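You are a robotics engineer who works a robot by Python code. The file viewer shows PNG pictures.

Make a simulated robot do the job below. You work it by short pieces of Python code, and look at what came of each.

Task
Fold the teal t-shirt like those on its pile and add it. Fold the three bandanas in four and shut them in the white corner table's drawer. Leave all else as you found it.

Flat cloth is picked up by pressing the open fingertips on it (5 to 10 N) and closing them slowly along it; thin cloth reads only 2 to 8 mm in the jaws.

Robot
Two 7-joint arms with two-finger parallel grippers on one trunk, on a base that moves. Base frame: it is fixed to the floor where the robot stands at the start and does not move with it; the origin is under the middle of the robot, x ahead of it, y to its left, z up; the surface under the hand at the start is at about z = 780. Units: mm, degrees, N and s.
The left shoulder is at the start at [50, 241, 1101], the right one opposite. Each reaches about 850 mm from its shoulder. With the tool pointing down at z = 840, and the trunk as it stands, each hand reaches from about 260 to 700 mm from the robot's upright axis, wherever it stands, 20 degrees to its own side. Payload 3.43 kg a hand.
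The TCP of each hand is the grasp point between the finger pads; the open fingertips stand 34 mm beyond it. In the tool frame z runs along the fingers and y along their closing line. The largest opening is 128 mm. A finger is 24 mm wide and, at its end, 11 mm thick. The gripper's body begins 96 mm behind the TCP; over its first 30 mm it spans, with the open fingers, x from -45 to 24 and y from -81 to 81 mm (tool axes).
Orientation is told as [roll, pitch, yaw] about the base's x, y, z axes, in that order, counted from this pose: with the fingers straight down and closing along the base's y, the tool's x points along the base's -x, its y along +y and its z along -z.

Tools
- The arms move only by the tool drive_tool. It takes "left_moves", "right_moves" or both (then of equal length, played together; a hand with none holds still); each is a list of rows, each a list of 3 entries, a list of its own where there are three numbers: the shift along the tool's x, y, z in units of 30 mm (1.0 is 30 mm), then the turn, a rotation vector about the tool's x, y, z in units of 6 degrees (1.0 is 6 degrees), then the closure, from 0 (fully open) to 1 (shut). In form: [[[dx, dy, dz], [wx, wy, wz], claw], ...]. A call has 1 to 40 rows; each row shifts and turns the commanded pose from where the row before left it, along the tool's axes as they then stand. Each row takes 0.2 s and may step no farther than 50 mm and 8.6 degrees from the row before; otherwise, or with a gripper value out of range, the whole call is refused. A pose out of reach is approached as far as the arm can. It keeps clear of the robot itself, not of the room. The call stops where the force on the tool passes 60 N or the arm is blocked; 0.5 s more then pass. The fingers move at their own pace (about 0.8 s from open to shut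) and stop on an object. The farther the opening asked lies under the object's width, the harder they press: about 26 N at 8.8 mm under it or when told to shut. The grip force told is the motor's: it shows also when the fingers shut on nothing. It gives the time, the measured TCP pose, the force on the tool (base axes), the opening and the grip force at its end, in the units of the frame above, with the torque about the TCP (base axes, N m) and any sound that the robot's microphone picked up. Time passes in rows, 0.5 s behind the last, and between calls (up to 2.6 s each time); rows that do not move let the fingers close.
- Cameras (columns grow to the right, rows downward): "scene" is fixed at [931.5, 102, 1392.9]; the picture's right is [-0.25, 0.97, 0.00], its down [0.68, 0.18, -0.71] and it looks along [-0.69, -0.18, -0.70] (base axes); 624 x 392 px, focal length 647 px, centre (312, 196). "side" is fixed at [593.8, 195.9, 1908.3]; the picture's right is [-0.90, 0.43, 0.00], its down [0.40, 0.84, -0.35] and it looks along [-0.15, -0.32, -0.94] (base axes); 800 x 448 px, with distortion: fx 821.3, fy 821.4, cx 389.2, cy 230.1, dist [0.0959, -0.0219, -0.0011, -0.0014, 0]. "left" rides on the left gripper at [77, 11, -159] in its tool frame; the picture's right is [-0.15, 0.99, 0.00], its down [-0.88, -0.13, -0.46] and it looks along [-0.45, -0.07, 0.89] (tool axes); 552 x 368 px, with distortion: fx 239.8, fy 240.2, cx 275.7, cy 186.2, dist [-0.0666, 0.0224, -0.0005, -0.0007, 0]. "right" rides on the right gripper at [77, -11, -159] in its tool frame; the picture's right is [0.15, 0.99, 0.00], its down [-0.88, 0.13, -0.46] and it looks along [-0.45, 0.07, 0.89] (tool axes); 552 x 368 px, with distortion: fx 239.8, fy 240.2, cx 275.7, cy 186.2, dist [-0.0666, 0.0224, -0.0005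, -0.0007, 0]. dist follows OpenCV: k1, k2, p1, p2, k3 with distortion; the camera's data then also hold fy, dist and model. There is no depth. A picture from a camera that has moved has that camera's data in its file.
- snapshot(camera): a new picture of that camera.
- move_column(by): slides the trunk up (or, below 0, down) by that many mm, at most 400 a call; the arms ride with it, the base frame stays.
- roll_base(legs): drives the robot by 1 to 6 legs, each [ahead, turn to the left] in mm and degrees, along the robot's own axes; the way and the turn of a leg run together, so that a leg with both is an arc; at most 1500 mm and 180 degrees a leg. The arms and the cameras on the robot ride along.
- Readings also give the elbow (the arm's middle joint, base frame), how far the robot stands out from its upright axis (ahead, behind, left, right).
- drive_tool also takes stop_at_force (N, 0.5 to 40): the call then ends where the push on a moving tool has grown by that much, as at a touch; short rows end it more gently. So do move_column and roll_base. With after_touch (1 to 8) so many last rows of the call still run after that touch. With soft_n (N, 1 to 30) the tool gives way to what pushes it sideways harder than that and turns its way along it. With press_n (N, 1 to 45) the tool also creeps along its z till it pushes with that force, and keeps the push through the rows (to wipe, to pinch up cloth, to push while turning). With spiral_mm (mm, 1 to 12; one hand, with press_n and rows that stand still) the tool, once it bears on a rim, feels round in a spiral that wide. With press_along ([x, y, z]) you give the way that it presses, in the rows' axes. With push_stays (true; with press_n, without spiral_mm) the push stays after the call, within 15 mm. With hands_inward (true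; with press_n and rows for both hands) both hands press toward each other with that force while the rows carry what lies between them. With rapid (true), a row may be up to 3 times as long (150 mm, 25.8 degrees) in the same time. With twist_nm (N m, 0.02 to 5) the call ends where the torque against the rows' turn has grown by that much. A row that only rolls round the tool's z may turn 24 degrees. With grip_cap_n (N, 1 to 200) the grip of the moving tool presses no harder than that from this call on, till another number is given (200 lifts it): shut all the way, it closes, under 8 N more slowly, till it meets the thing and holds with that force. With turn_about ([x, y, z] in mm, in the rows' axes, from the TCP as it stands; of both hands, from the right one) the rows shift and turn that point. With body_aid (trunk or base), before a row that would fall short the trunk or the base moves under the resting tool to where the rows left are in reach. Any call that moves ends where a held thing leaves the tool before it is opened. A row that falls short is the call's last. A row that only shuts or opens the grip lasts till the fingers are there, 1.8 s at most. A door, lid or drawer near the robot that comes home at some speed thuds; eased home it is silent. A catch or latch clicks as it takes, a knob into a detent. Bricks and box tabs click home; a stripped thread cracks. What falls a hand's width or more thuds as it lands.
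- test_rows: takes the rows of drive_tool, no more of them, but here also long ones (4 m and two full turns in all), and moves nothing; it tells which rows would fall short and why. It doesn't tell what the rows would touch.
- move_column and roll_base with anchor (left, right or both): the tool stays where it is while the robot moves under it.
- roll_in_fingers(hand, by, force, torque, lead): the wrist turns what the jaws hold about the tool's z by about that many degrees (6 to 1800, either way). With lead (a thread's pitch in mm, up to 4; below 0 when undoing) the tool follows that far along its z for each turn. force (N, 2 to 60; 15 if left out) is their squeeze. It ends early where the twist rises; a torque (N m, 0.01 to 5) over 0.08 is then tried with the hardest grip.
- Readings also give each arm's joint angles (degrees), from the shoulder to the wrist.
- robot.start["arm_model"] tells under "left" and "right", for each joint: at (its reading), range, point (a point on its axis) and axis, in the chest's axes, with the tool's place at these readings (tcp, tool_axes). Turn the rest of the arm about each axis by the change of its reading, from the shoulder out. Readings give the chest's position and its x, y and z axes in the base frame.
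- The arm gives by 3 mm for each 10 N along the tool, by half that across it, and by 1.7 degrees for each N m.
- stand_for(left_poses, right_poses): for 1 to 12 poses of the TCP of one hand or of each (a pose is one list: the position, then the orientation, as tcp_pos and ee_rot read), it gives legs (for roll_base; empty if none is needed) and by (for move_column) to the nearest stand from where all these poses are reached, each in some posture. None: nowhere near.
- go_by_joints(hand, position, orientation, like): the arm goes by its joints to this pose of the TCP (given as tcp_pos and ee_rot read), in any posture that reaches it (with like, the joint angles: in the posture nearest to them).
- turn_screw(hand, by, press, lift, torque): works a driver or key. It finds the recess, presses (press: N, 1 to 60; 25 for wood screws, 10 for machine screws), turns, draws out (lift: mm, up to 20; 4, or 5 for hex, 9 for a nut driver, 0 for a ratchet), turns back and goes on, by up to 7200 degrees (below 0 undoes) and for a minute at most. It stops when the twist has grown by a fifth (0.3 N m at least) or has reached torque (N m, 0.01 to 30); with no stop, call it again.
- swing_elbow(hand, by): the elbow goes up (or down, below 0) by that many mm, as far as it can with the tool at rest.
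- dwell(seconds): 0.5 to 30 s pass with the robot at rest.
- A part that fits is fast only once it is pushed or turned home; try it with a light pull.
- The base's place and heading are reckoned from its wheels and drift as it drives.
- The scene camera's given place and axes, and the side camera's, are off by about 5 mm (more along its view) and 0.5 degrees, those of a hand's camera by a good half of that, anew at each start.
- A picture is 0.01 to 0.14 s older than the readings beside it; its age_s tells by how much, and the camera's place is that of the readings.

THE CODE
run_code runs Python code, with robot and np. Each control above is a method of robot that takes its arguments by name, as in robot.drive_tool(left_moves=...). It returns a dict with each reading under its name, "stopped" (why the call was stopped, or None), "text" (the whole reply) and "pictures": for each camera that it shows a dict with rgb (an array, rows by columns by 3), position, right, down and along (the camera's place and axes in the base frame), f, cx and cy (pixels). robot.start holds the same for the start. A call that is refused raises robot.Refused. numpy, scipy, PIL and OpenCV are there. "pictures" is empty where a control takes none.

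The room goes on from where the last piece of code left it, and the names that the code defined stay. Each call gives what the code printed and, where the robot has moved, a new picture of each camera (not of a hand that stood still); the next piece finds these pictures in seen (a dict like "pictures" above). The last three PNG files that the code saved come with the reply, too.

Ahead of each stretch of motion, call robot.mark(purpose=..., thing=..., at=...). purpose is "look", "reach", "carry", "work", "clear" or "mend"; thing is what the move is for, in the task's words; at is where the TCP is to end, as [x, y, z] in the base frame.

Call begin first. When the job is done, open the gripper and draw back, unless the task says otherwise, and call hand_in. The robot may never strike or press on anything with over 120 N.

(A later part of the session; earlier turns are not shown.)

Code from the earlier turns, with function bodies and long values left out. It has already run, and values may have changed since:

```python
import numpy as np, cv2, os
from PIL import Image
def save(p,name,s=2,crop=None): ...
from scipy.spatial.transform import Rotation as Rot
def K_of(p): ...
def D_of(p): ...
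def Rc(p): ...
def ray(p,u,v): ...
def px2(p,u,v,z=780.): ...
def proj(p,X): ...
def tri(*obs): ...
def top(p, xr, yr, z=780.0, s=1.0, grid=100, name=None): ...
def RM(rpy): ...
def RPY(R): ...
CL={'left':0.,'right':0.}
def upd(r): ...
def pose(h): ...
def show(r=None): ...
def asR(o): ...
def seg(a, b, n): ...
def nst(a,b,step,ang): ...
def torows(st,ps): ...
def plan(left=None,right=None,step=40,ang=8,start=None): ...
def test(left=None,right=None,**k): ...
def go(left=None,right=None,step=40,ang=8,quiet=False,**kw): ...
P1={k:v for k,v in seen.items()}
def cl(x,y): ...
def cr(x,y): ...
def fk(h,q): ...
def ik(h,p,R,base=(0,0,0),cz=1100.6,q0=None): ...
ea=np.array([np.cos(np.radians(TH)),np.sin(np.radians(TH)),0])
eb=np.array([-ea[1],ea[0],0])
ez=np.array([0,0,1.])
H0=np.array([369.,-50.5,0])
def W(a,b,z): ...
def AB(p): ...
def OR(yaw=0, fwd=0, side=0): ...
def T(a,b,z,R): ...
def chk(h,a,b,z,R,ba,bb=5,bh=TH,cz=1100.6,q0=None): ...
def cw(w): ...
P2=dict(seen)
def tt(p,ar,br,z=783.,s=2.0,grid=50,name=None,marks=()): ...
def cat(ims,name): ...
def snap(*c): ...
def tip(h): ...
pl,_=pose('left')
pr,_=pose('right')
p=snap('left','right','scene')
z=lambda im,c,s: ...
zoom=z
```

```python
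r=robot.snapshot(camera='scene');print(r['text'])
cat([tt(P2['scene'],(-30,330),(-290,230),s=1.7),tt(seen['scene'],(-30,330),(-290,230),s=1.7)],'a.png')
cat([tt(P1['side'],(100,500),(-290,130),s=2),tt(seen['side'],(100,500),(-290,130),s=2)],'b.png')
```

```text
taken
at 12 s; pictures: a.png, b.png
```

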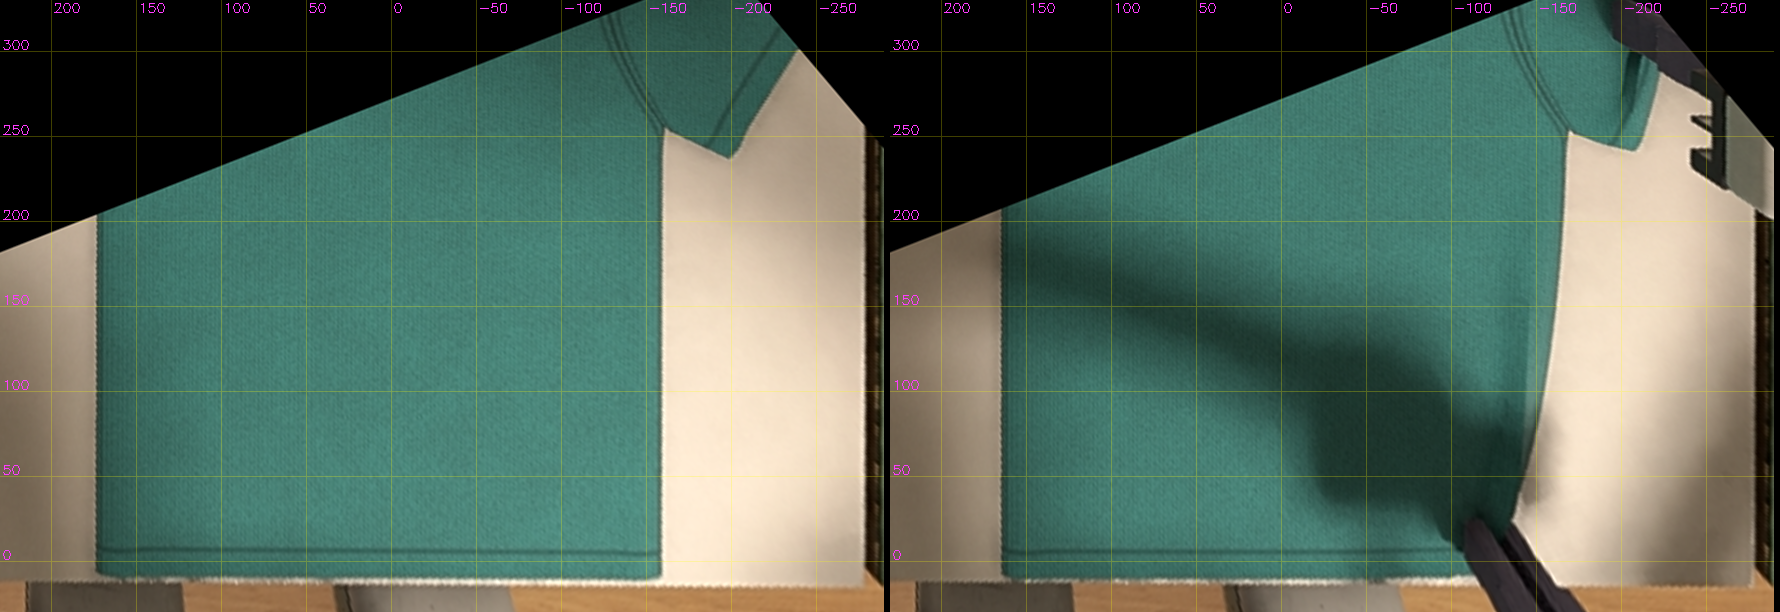

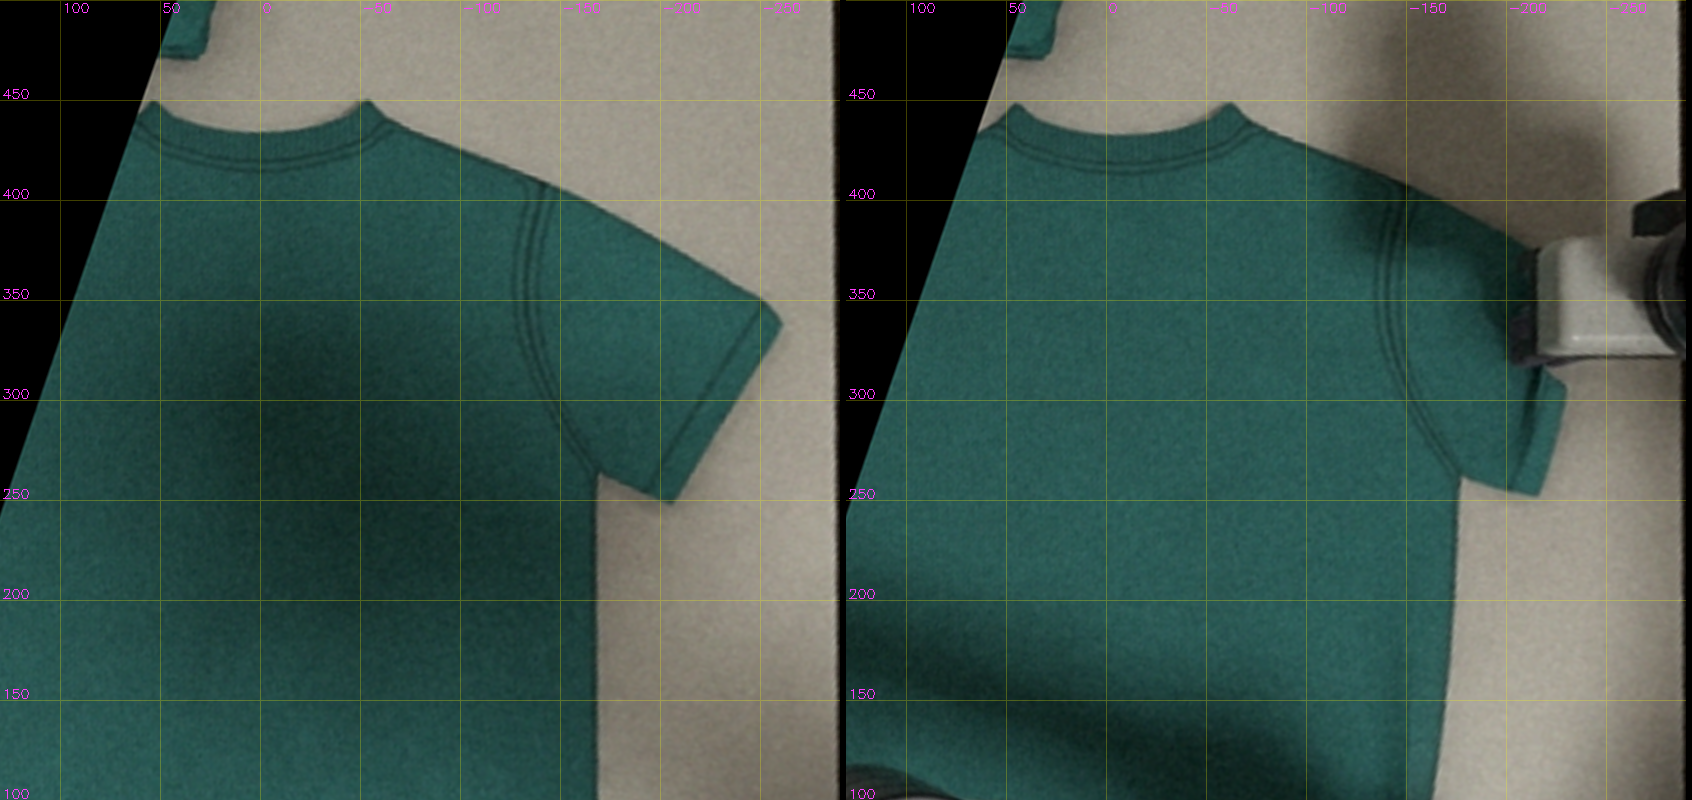

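```python
def slerp(A,B,t): return A@Rot.from_rotvec(Rot.from_matrix(A.T@B).as_rotvec()*t).as_matrix()
def arc(p0,p1,h,Ra,Rb,n,claw=1):
    p0=np.array(p0,float);p1=np.array(p1,float);out=[]
    for k in range(1,n+1):
        t=k/n;t=0.5*t+0.5*(3*t*t-2*t**3);s=(1-np.cos(np.pi*t))/2;s=0.75*s+0.25*t
        q=p0+(p1-p0)*s;q[2]+=h*np.sin(np.pi*t);R=slerp(Ra,Rb,t)
        out.append((T(*q,R),R,claw))
    return out
wl=arc(tip('left'),(22,-64,797),30,pose('left')[1],OR(0,0,-38),16)
wr=arc(tip('right'),(328,18,802),88,pose('right')[1],OR(0,13,0),16)
t=test(left=wl,right=wr)
if 'every row' in t['text']:
    robot.mark(purpose="work",thing="teal t-shirt",at=list(wr[-1][0]))
    r=go(left=wl,right=wr);print(tip('left'),tip('right'))
    p=snap('left','right','scene','side')
    cat([tt(p['scene'],(-30,330),(-200,200),s=2),tt(p['side'],(0,500),(-200,130),s=1.8)],'a.png')
    cat([zoom(p['left'],(140,40,420,260),3),zoom(p['right'],(140,40,420,260),3)],'b.png')
```

```text
16 rows: every row is in reach
t 15.9 stopped: None base [116.6, -9.3, -6.6] chest [120.6, -7.2, 1100.6]
  left [386.1, -94.6, 820.9] [-37.8, 0.3, -6.9] F [0.5, -2.4, 0.9] w 3.8 gf 26.3 q [80.4, 30.9, -102.2, 131.5, -118.0, 46.2, -72.6] el [486.0, 335.0, 1051.0]
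  right [688.4, -71.1, 831.8] [0.4, -13.0, -7.0] F [-0.6, -0.8, 1.5] w 3.8 gf 25.9 q [97.1, 3.6, -109.5, 67.4, -87.6, 69.1, -115.5] el [448.0, -290.0, 1133.0]
  > left joints allow a turn about the tool's z of: [170.0, -290.0]
  > right joints allow a turn about the tool's z of: [290.0, -50.0]
[ 22.2 -62.5 794. ] [327.2  18.7 798.7]
at 16 s; pictures: scene, right, left, side, a.png, b.png
```

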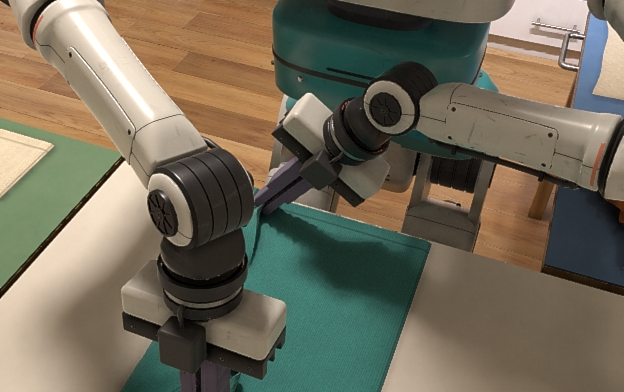

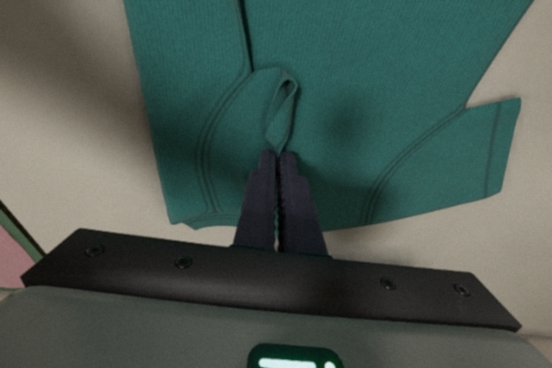

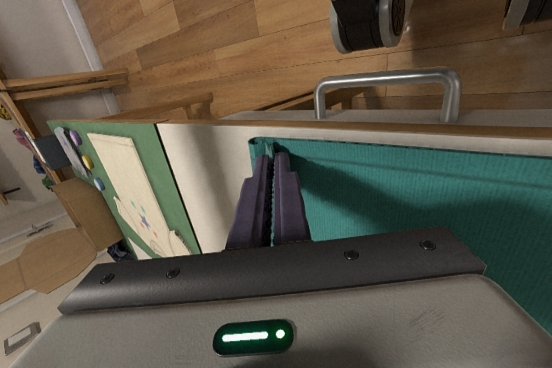

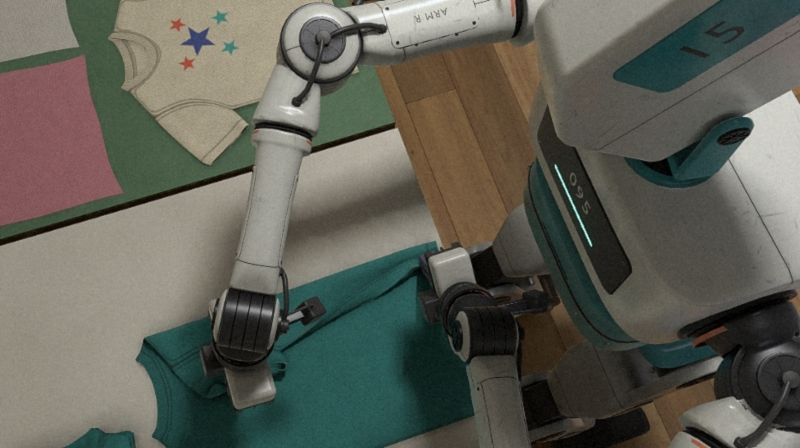

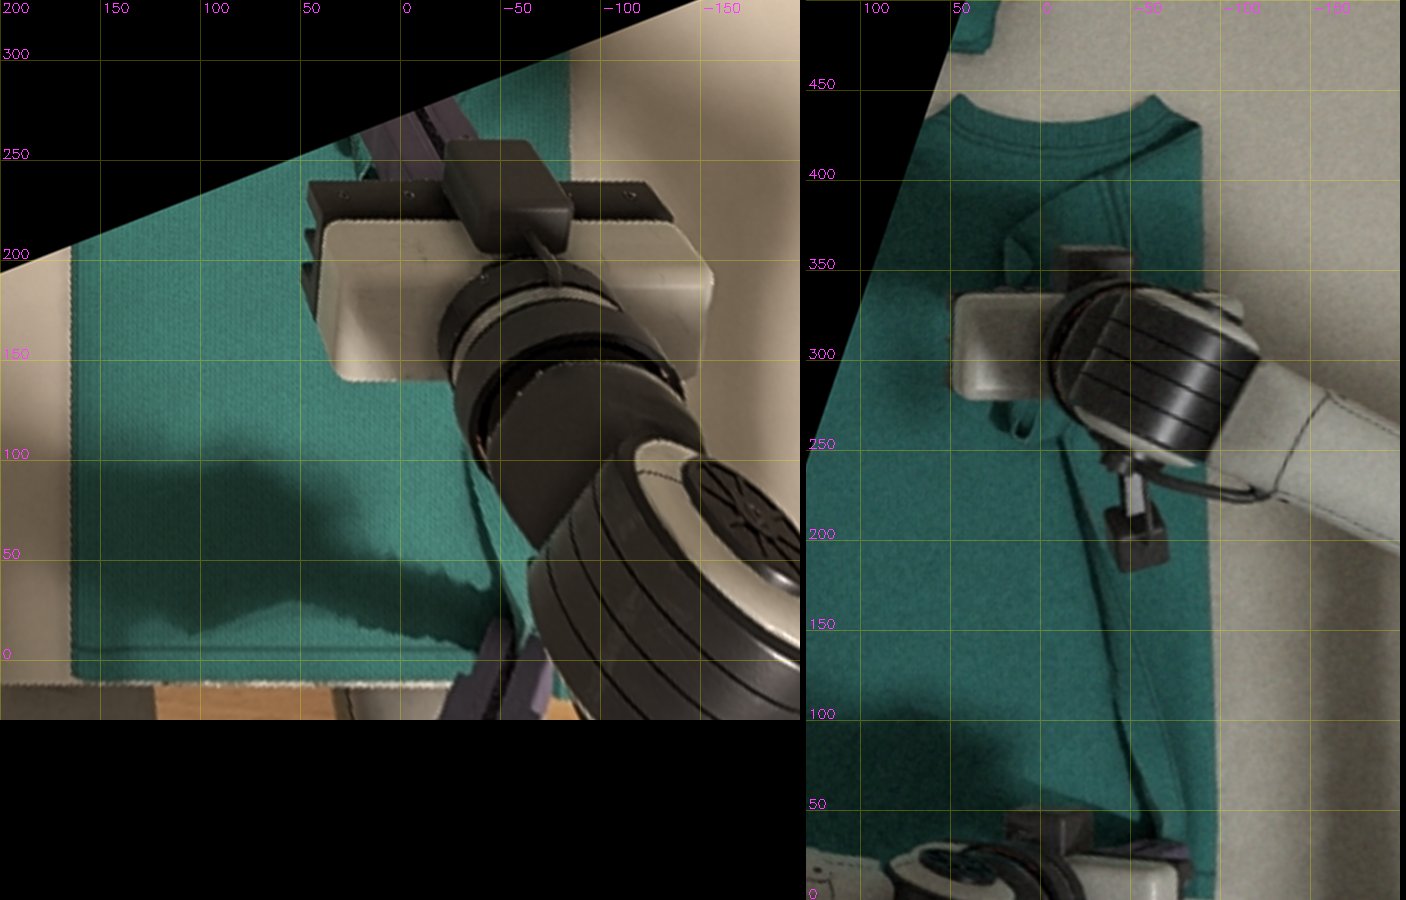

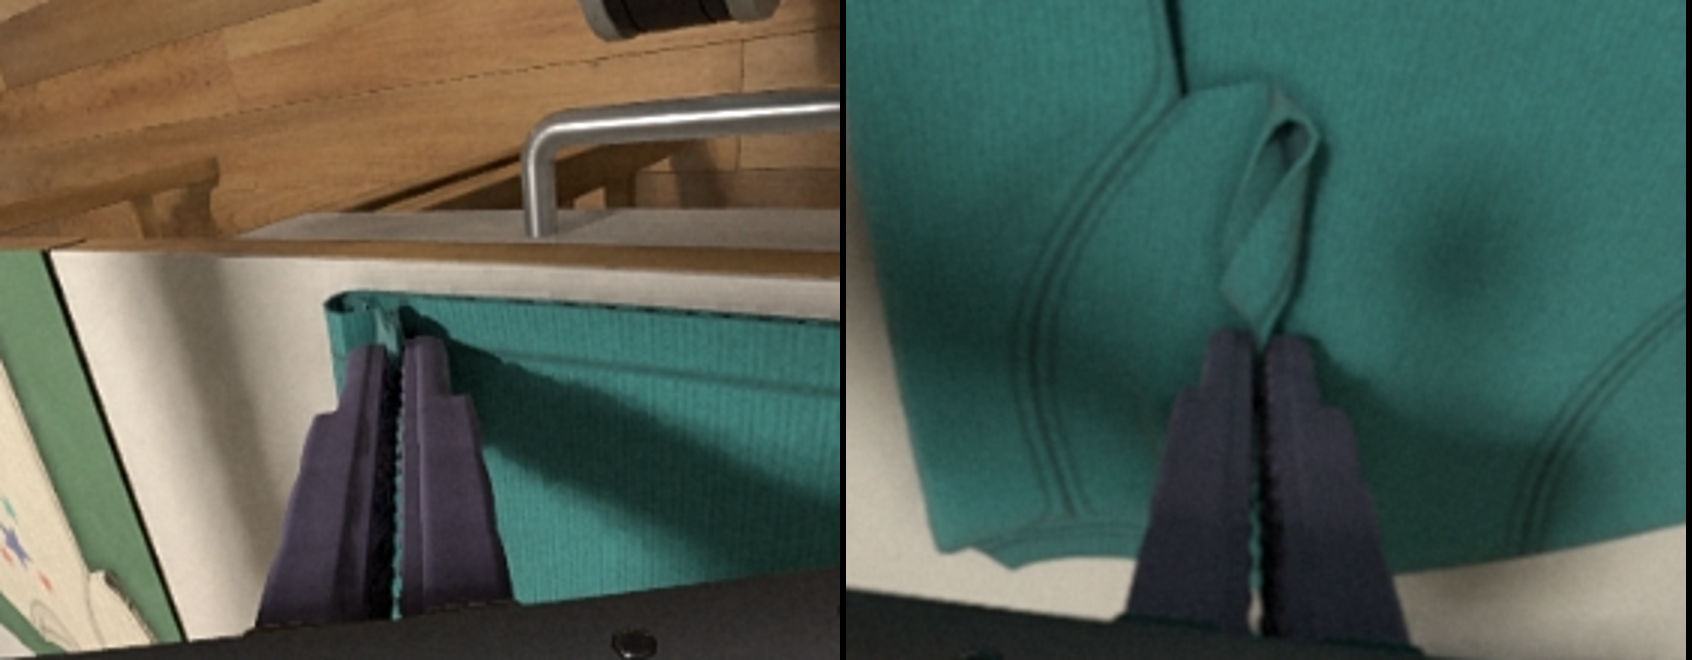

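```python
Rl=pose('left')[1];Rr_=pose('right')[1]
wl=[(T(22,-57,794,Rl),Rl,1,1),(T(22,-52,799,Rl),Rl,cw(22),3),(T(22,-48,799,Rl),Rl,cw(26),2),(T(22,-10,803,Rl),Rl,cw(26),4),(T(25,50,860,OR(0,0,-25)),OR(0,0,-25),cw(40),3)]
R2=OR(0,17,0)
wr=[(T(328,18,797,Rr_),Rr_,1,1),(T(328,25,797,Rr_),Rr_,cw(22),3),(T(328,30,797,Rr_),Rr_,cw(26),2),(T(328,80,800,R2),R2,cw(26),4),(T(320,70,870,R2),R2,cw(40),3)]
t=test(left=wl,right=wr)
if 'every row' in t['text']:
    robot.mark(purpose="clear",thing="teal t-shirt",at=list(wr[-1][0]))
    r=go(left=wl,right=wr);print(tip('left'),tip('right'))
    p=snap('left','right','scene','side')
    cat([tt(p['scene'],(-30,330),(-200,200),s=2),tt(p['side'],(0,500),(-200,130),s=1.8)],'a.png')
    cat([zoom(p['left'],(140,40,420,260),3),zoom(p['right'],(140,40,420,260),3)],'b.png')
```

```text
13 rows: every row is in reach
t 20.0 stopped: None base [116.6, -9.3, -6.6] chest [120.5, -7.2, 1100.8]
  left [401.3, 10.1, 891.2] [-24.8, -0.2, -7.1] F [0.3, -0.4, -2.0] w 40.0 gf 0.1 q [99.6, 45.7, -98.4, 140.5, -89.1, 59.1, -85.4] el [450.0, 405.0, 1136.0]
  right [686.3, -18.4, 902.5] [-0.2, -17.0, -7.0] F [-0.2, 1.3, -0.9] w 39.7 gf 0.2 q [104.4, -3.6, -107.2, 65.1, -85.2, 73.7, -111.5] el [444.0, -250.0, 1172.0]
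  > left joints allow a turn about the tool's z of: [80.0, -290.0]
  > right joints allow a turn about the tool's z of: [290.0, -60.0]
[ 24.8  49.8 860.3] [321.   70.4 870. ]
at 20 s; pictures: scene, right, left, side, a.png, b.png
```

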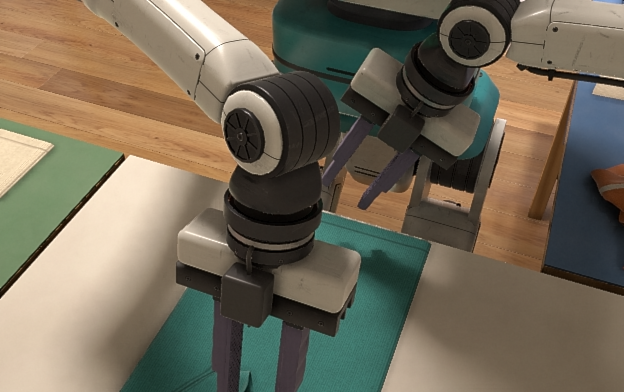

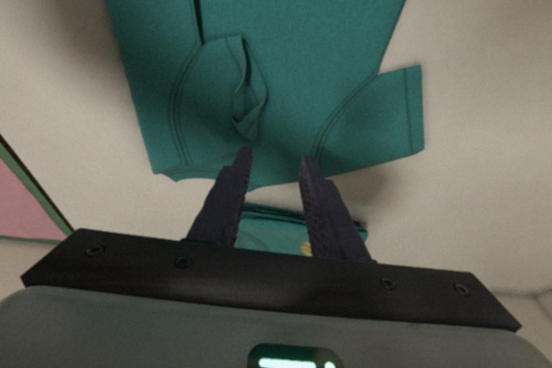

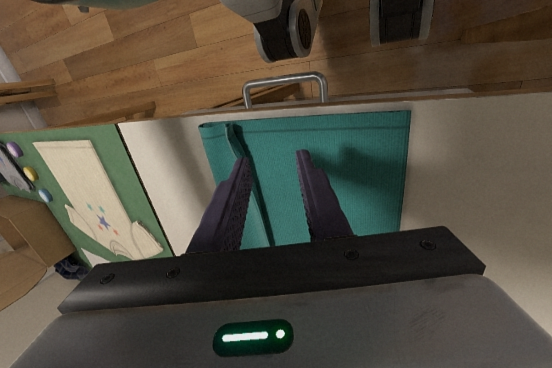

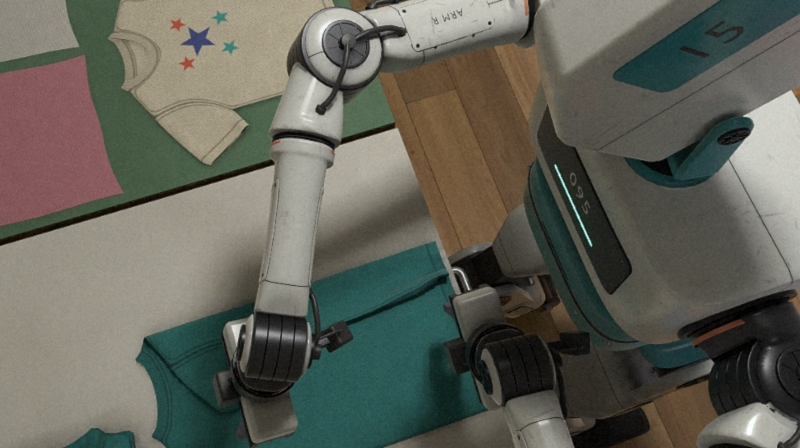

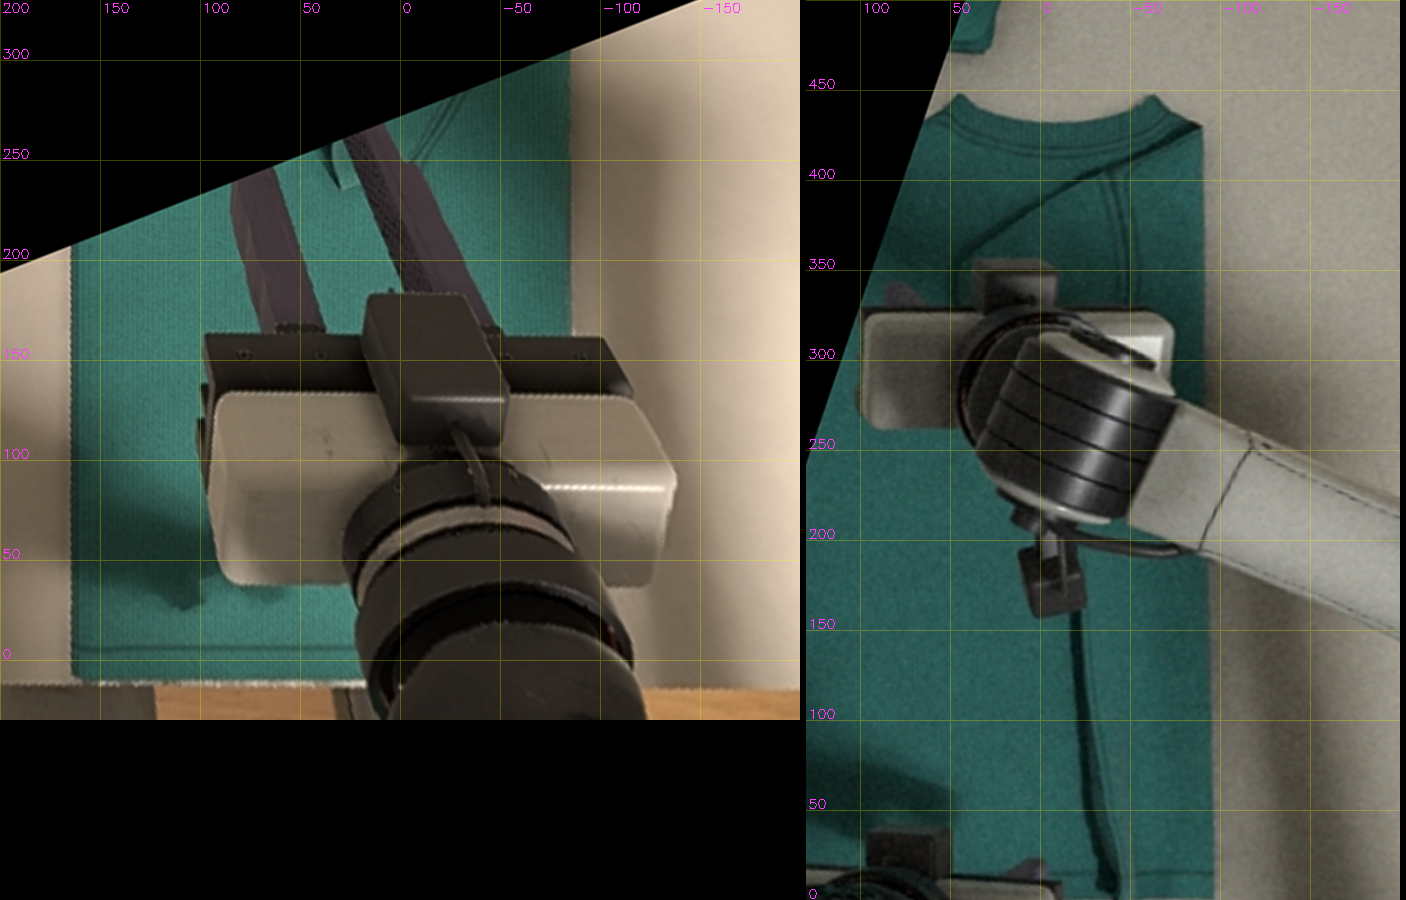

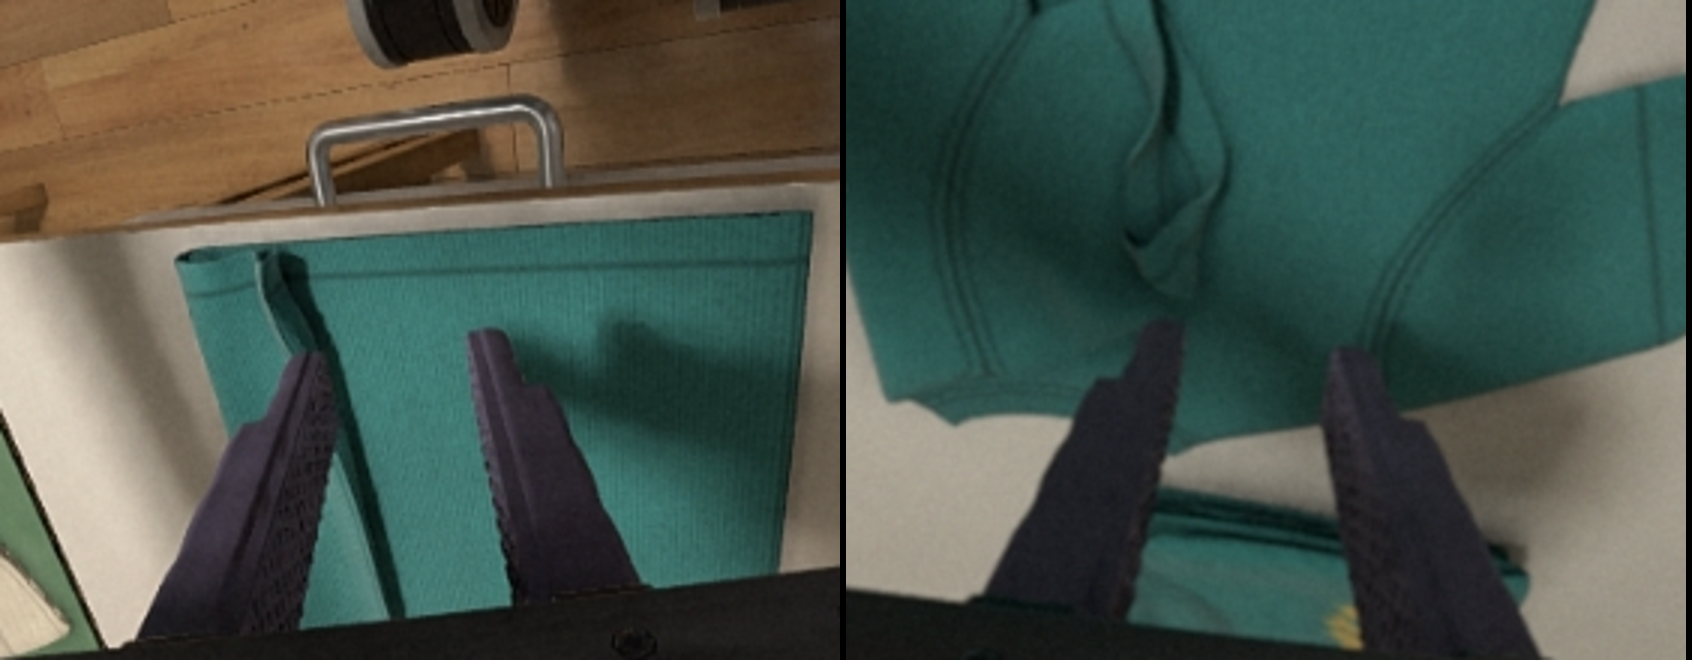

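```python
cat([tt(seen['left'],(-20,160),(-120,60),z=788,s=4,grid=20),tt(seen['right'],(220,460),(-110,130),z=788,s=3,grid=20)],'a.png')
print(tri((seen['left'],228.5,124),(seen['side'],451,268)))
print(tri((seen['right'],241,35),(seen['scene'],250,371)))
cat([zoom(seen['scene'],(190,340,290,392),8),zoom(seen['side'],(390,225,480,305),8)],'b.png')
```

```text
(array([363.2, -91.4, 800.2]), [np.float64(4.684159286752908), np.float64(4.684159286752908)])
(array([612.3, -50.6, 794.7]), [np.float64(4.402175214740107), np.float64(4.4021752147401845)])
at 20 s; pictures: a.png, b.png
```

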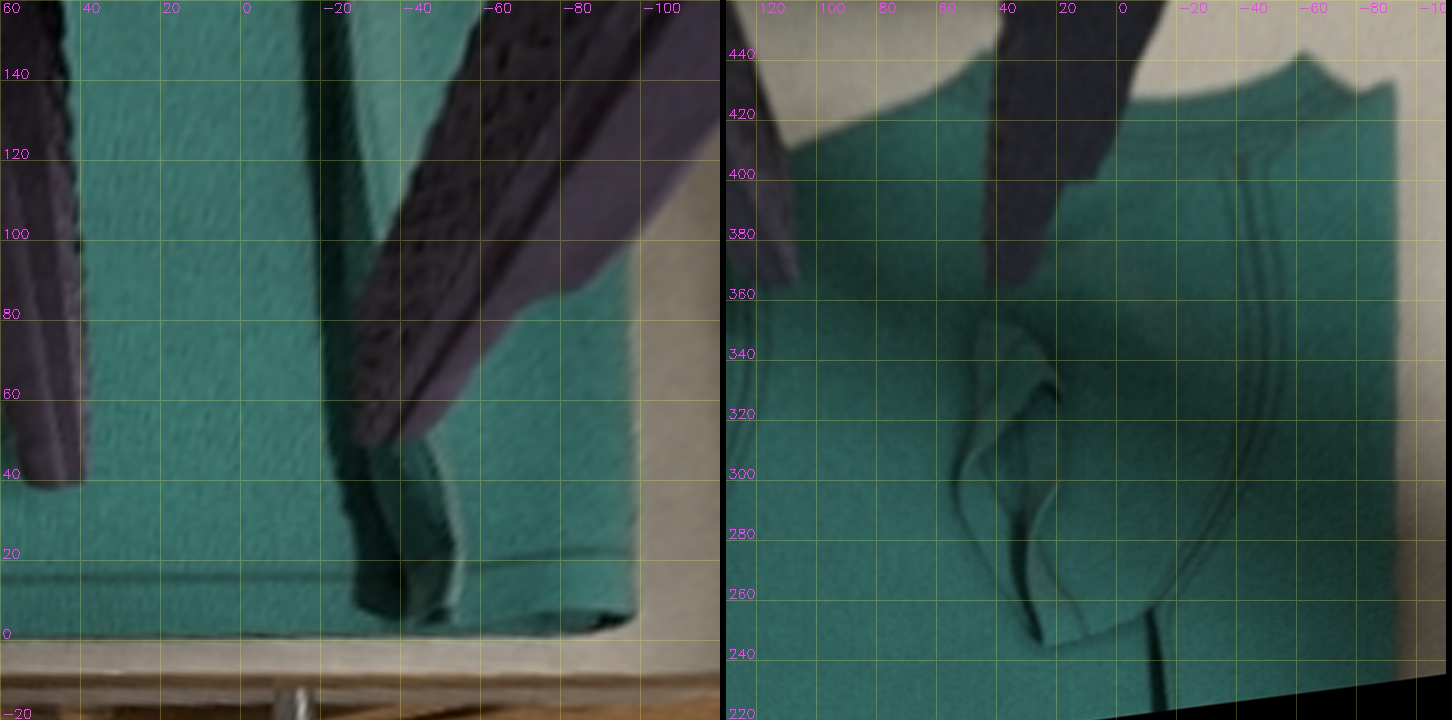

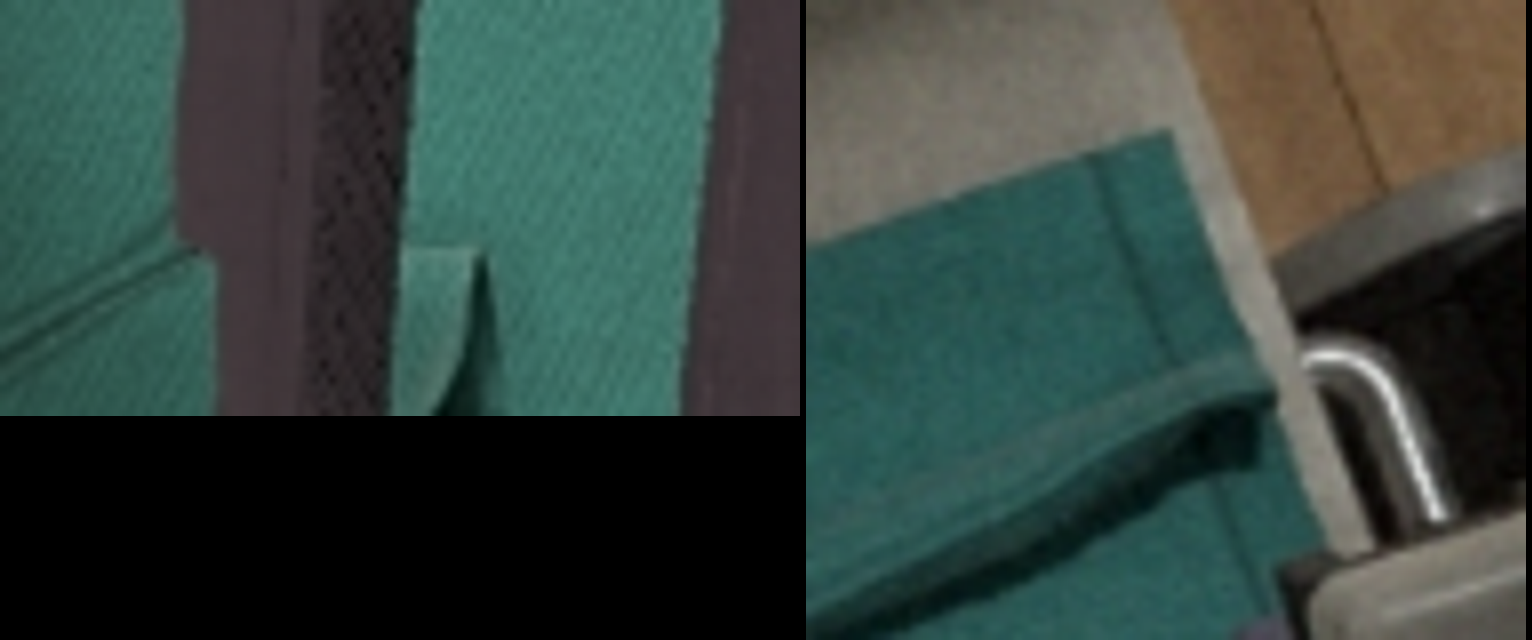

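```python
Rv=OR();R2=OR(0,15,0)
wl=[(T(20,-68,825,Rv),Rv,1),(T(20,-72,789,Rv),Rv,1,3),(T(20,0,788,Rv),Rv,1,7),(T(25,40,850,Rv),Rv,1,2)]
wr=[(T(333,-2,825,R2),R2,1),(T(333,-4,791,R2),R2,1,3),(T(333,88,790,R2),R2,1,7),(T(310,70,860,R2),R2,1,2)]
t=test(left=wl,right=wr)
if 'every row' in t['text']:
    robot.mark(purpose="work",thing="teal t-shirt",at=list(wr[-2][0]))
    r=go(left=wl,right=wr);print(tip('left'),tip('right'))
    p=snap('left','right','scene','side')
    cat([tt(p['left'],(-20,160),(-120,60),z=788,s=4,grid=20),tt(p['right'],(220,460),(-110,130),z=788,s=3,grid=20)],'a.png')
    cat([tt(p['side'],(0,500),(-200,130),s=1.8)],'b.png')
```

```text
16 rows: every row is in reach
t 23.7 stopped: None base [116.6, -9.3, -6.6] chest [120.7, -7.3, 1101.0]
  left [399.2, -14.2, 883.8] [-0.4, 0.1, -7.0] F [0.4, -0.9, -0.1] w 0.0 gf 18.2 q [107.7, 17.3, -100.7, 126.1, -79.3, 75.5, -74.2] el [494.0, 264.0, 1189.0]
  right [676.5, -18.4, 893.8] [0.0, -15.0, -7.1] F [0.7, 0.5, 0.6] w 0.0 gf 20.3 q [102.9, -2.7, -105.8, 66.2, -85.5, 74.8, -111.2] el [445.0, -255.0, 1164.0]
  > left joints allow a turn about the tool's z of: [100.0, -310.0]
  > right joints allow a turn about the tool's z of: [290.0, -60.0]
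[ 25.5  39.5 849.8] [310.1  69.3 861. ]
at 24 s; pictures: scene, right, left, side, a.png, b.png
```

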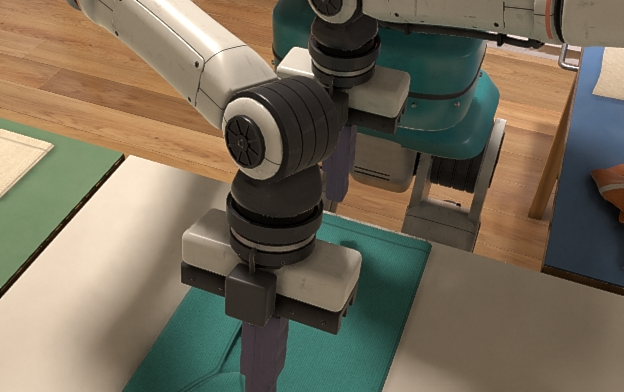

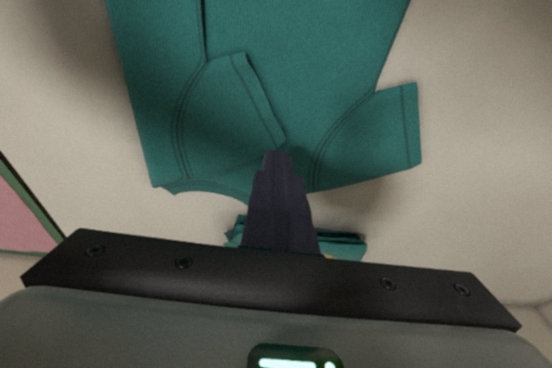

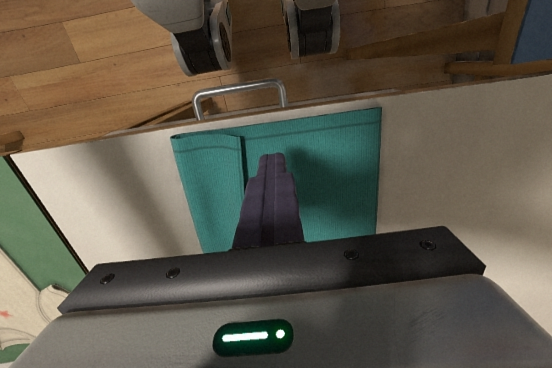

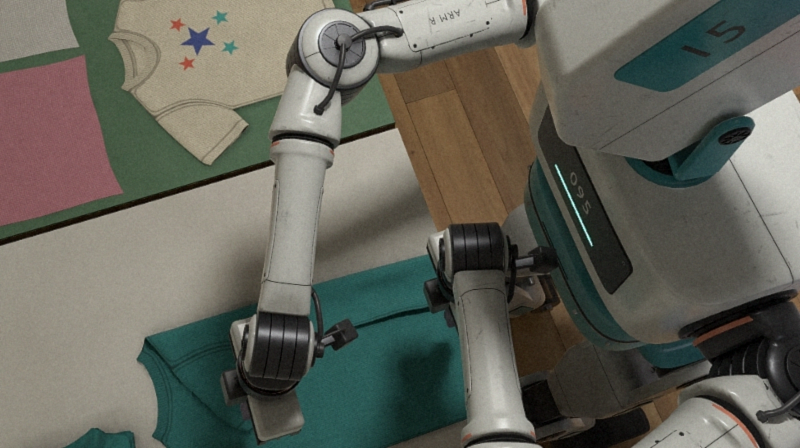

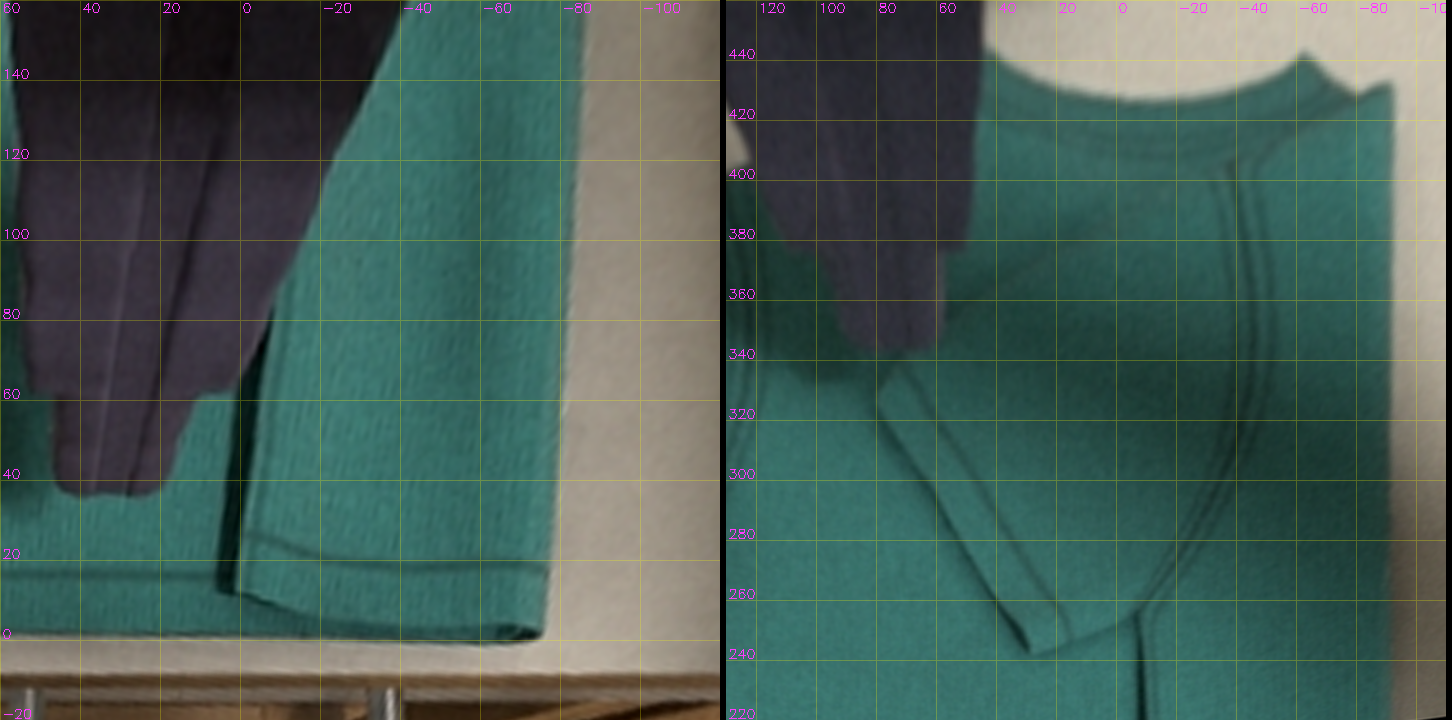

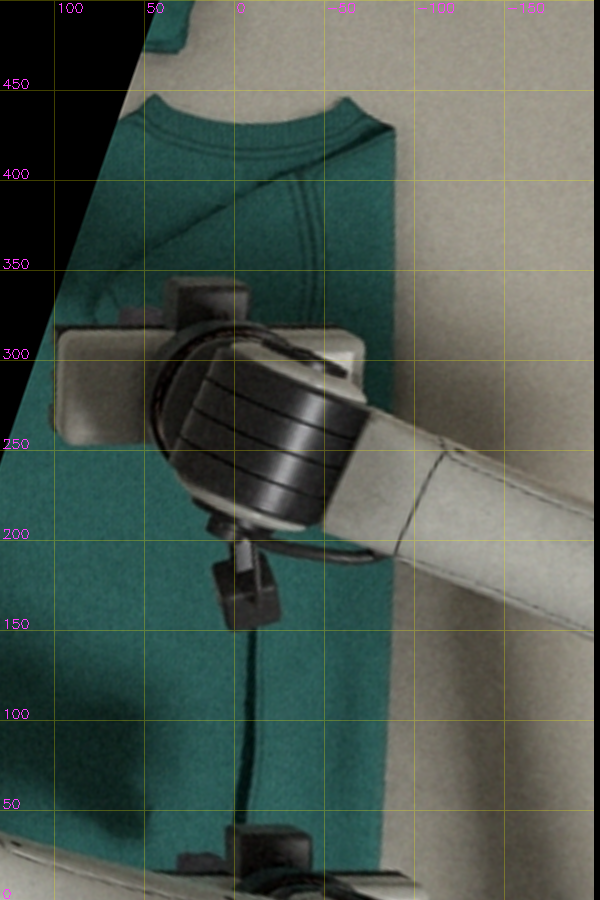

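```python
def flow(left=None,right=None,step=40,ang=8,passes=2):
    # dense, corner-rounded waypoints
    Wd={h:w for h,w in(('left',left),('right',right)) if w}
    m=plan(left,right,step,ang);out={}
    for h in Wd:
        p,R=pose(h);ps=[p];Rs=[R];cs=[CL[h]]
        for d,w,c in m[h+'_moves']:
            p=p+R@np.array(d)*30;R=R@Rot.from_rotvec(np.radians(np.array(w)*6)).as_matrix();ps.append(p);Rs.append(R);cs.append(c)
        ps=np.array(ps)
        for _ in range(passes):
            q=ps.copy();q[1:-1]=0.25*ps[:-2]+0.5*ps[1:-1]+0.25*ps[2:];ps=q
        out[h]=[(ps[i],Rs[i],cs[i]) for i in range(1,len(ps))]
    return out
def run(purpose,thing,w,**kw):
    m=plan(w.get('left'),w.get('right'),kw.get('step',48),kw.get('ang',8.4));t=robot.test_rows(**m)
    if 'every row' not in t['text']:
        print('NOT RUN',t['text']);return None
    h='right' if w.get('right') else 'left'
    last=[x for x in w[h] if x is not None and x[0] is not None]
    robot.mark(purpose=purpose,thing=thing,at=[float(v) for v in (last[-1][0] if last else pose(h)[0])])
    kw.setdefault('step',48);kw.setdefault('ang',8.4)
    r=go(**w,**kw);print('tips',tip('left'),tip('right'));return r
Rv=OR()
w=flow(left=[(T(70,250,865,Rv),Rv,cw(20)),(T(310,245,855,Rv),Rv,cw(38)),(T(328,219,815,Rv),Rv,cw(38))],
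       right=[(T(240,-10,865,OR(0,5)),OR(0,5),cw(20)),(T(40,50,855,Rv),Rv,cw(32)),(T(22,136,815,Rv),Rv,cw(32))])
r=run('reach','teal t-shirt',w)
p=snap('left','right')
cat([tt(p['left'],(220,420),(100,300),s=3,grid=20),tt(p['right'],(-60,140),(20,240),s=3,grid=20)],'a.png')
```

```text
t 27.4 stopped: None base [116.6, -9.3, -6.6] chest [120.4, -7.2, 1101.1]
  left [721.1, 126.3, 849.6] [0.3, -0.2, -7.1] F [-0.8, 1.8, 0.2] w 38.1 gf 0.0 q [96.9, 27.7, -106.0, 66.8, -79.5, 80.8, -142.8] el [494.0, 318.0, 1130.0]
  right [406.8, 82.4, 848.2] [-0.1, 0.0, -7.0] F [0.0, 0.1, 0.4] w 33.0 gf 0.0 q [104.0, -12.2, -102.8, 98.6, -78.2, 72.9, -72.4] el [440.0, -204.0, 1169.0]
  > left joints allow a turn about the tool's z of: [30.0, -320.0]
  > right joints allow a turn about the tool's z of: [120.0, -100.0]
tips [328.  218.6 815.6] [ 21.3 136.5 814.2]
at 27 s; pictures: scene, right, left, side, a.png
```

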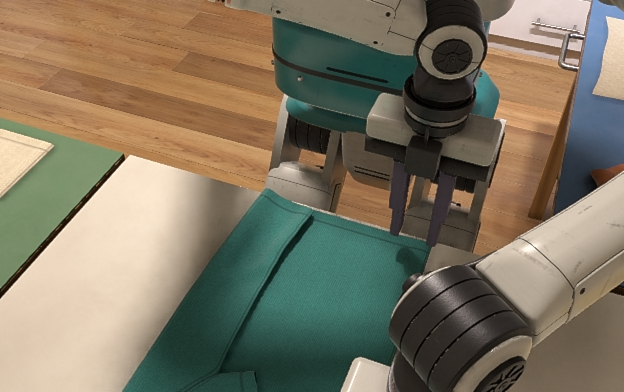

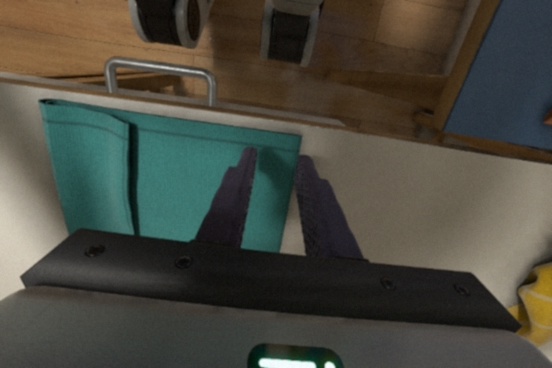

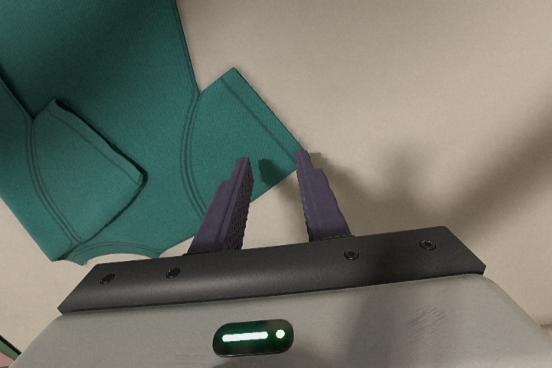

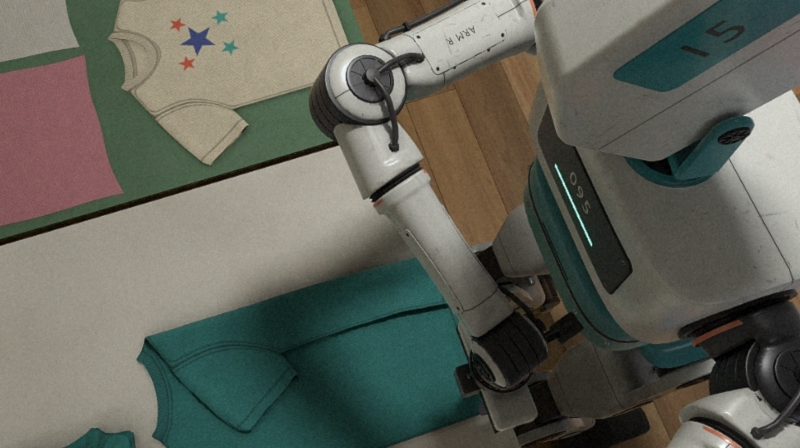

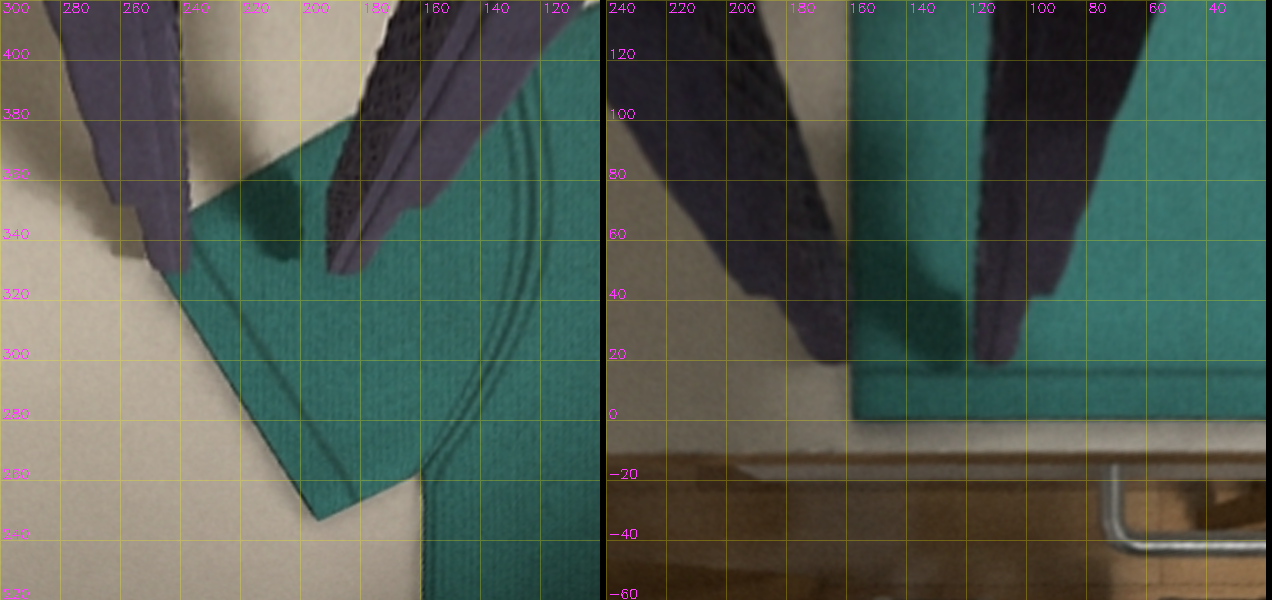

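```python
def pinch(thing,spec,press=7,n=8,**kw):
    # spec: hand -> (a,b,z_above,R,shift vector in world while closing)
    dn={h:[(T(*s[:3],s[3]),s[3],None)] for h,s in spec.items()}
    h0=list(spec)[-1];robot.mark(purpose='reach',thing=thing,at=[float(v) for v in dn[h0][0][0]])
    r=go(**dn,step=20,quiet=True)
    if r['stopped']: show(r);return r
    robot.mark(purpose='work',thing=thing,at=[float(v) for v in dn[h0][0][0]+spec[h0][4]])
    w={h:[(None,None,None,5),(pose(h)[0]+s[4],None,1,n),(None,None,1,3)] for h,s in spec.items()}
    r=go(**w,press_n=press,**kw);print('tips',tip('left'),tip('right'));return r
r=pinch('teal t-shirt',{'left':(328,217,787,Rv,-17*eb),'right':(22,134,787,Rv,-14*eb)},n=7)
p=snap('left','right','scene','side')
cat([zoom(p['left'],(200,100,360,260),4),zoom(p['right'],(200,100,360,260),4),tt(p['side'],(0,500),(-120,180),s=1.5)],'a.png')
```

```text
t 31.4 stopped: None base [116.6, -9.3, -6.6] chest [119.6, -7.1, 1101.1]
  left [719.4, 109.2, 816.4] [0.2, -0.1, -6.9] F [0.9, 2.2, 7.2] w 3.8 gf 26.0 q [93.3, 24.9, -106.3, 64.9, -81.0, 77.9, -141.4] el [500.0, 304.0, 1112.0]
  right [405.8, 67.9, 816.2] [0.3, 0.0, -6.9] F [0.5, 3.1, 6.2] w 6.1 gf 3.9 q [101.3, -10.4, -106.9, 101.3, -82.3, 69.1, -71.2] el [445.0, -214.0, 1155.0]
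  > left joints allow a turn about the tool's z of: [30.0, -320.0]
  > right joints allow a turn about the tool's z of: [190.0, -100.0]
tips [328.4 201.3 782.4] [ 22.1 122.2 782.2]
at 31 s; pictures: scene, right, left, side, a.png
```

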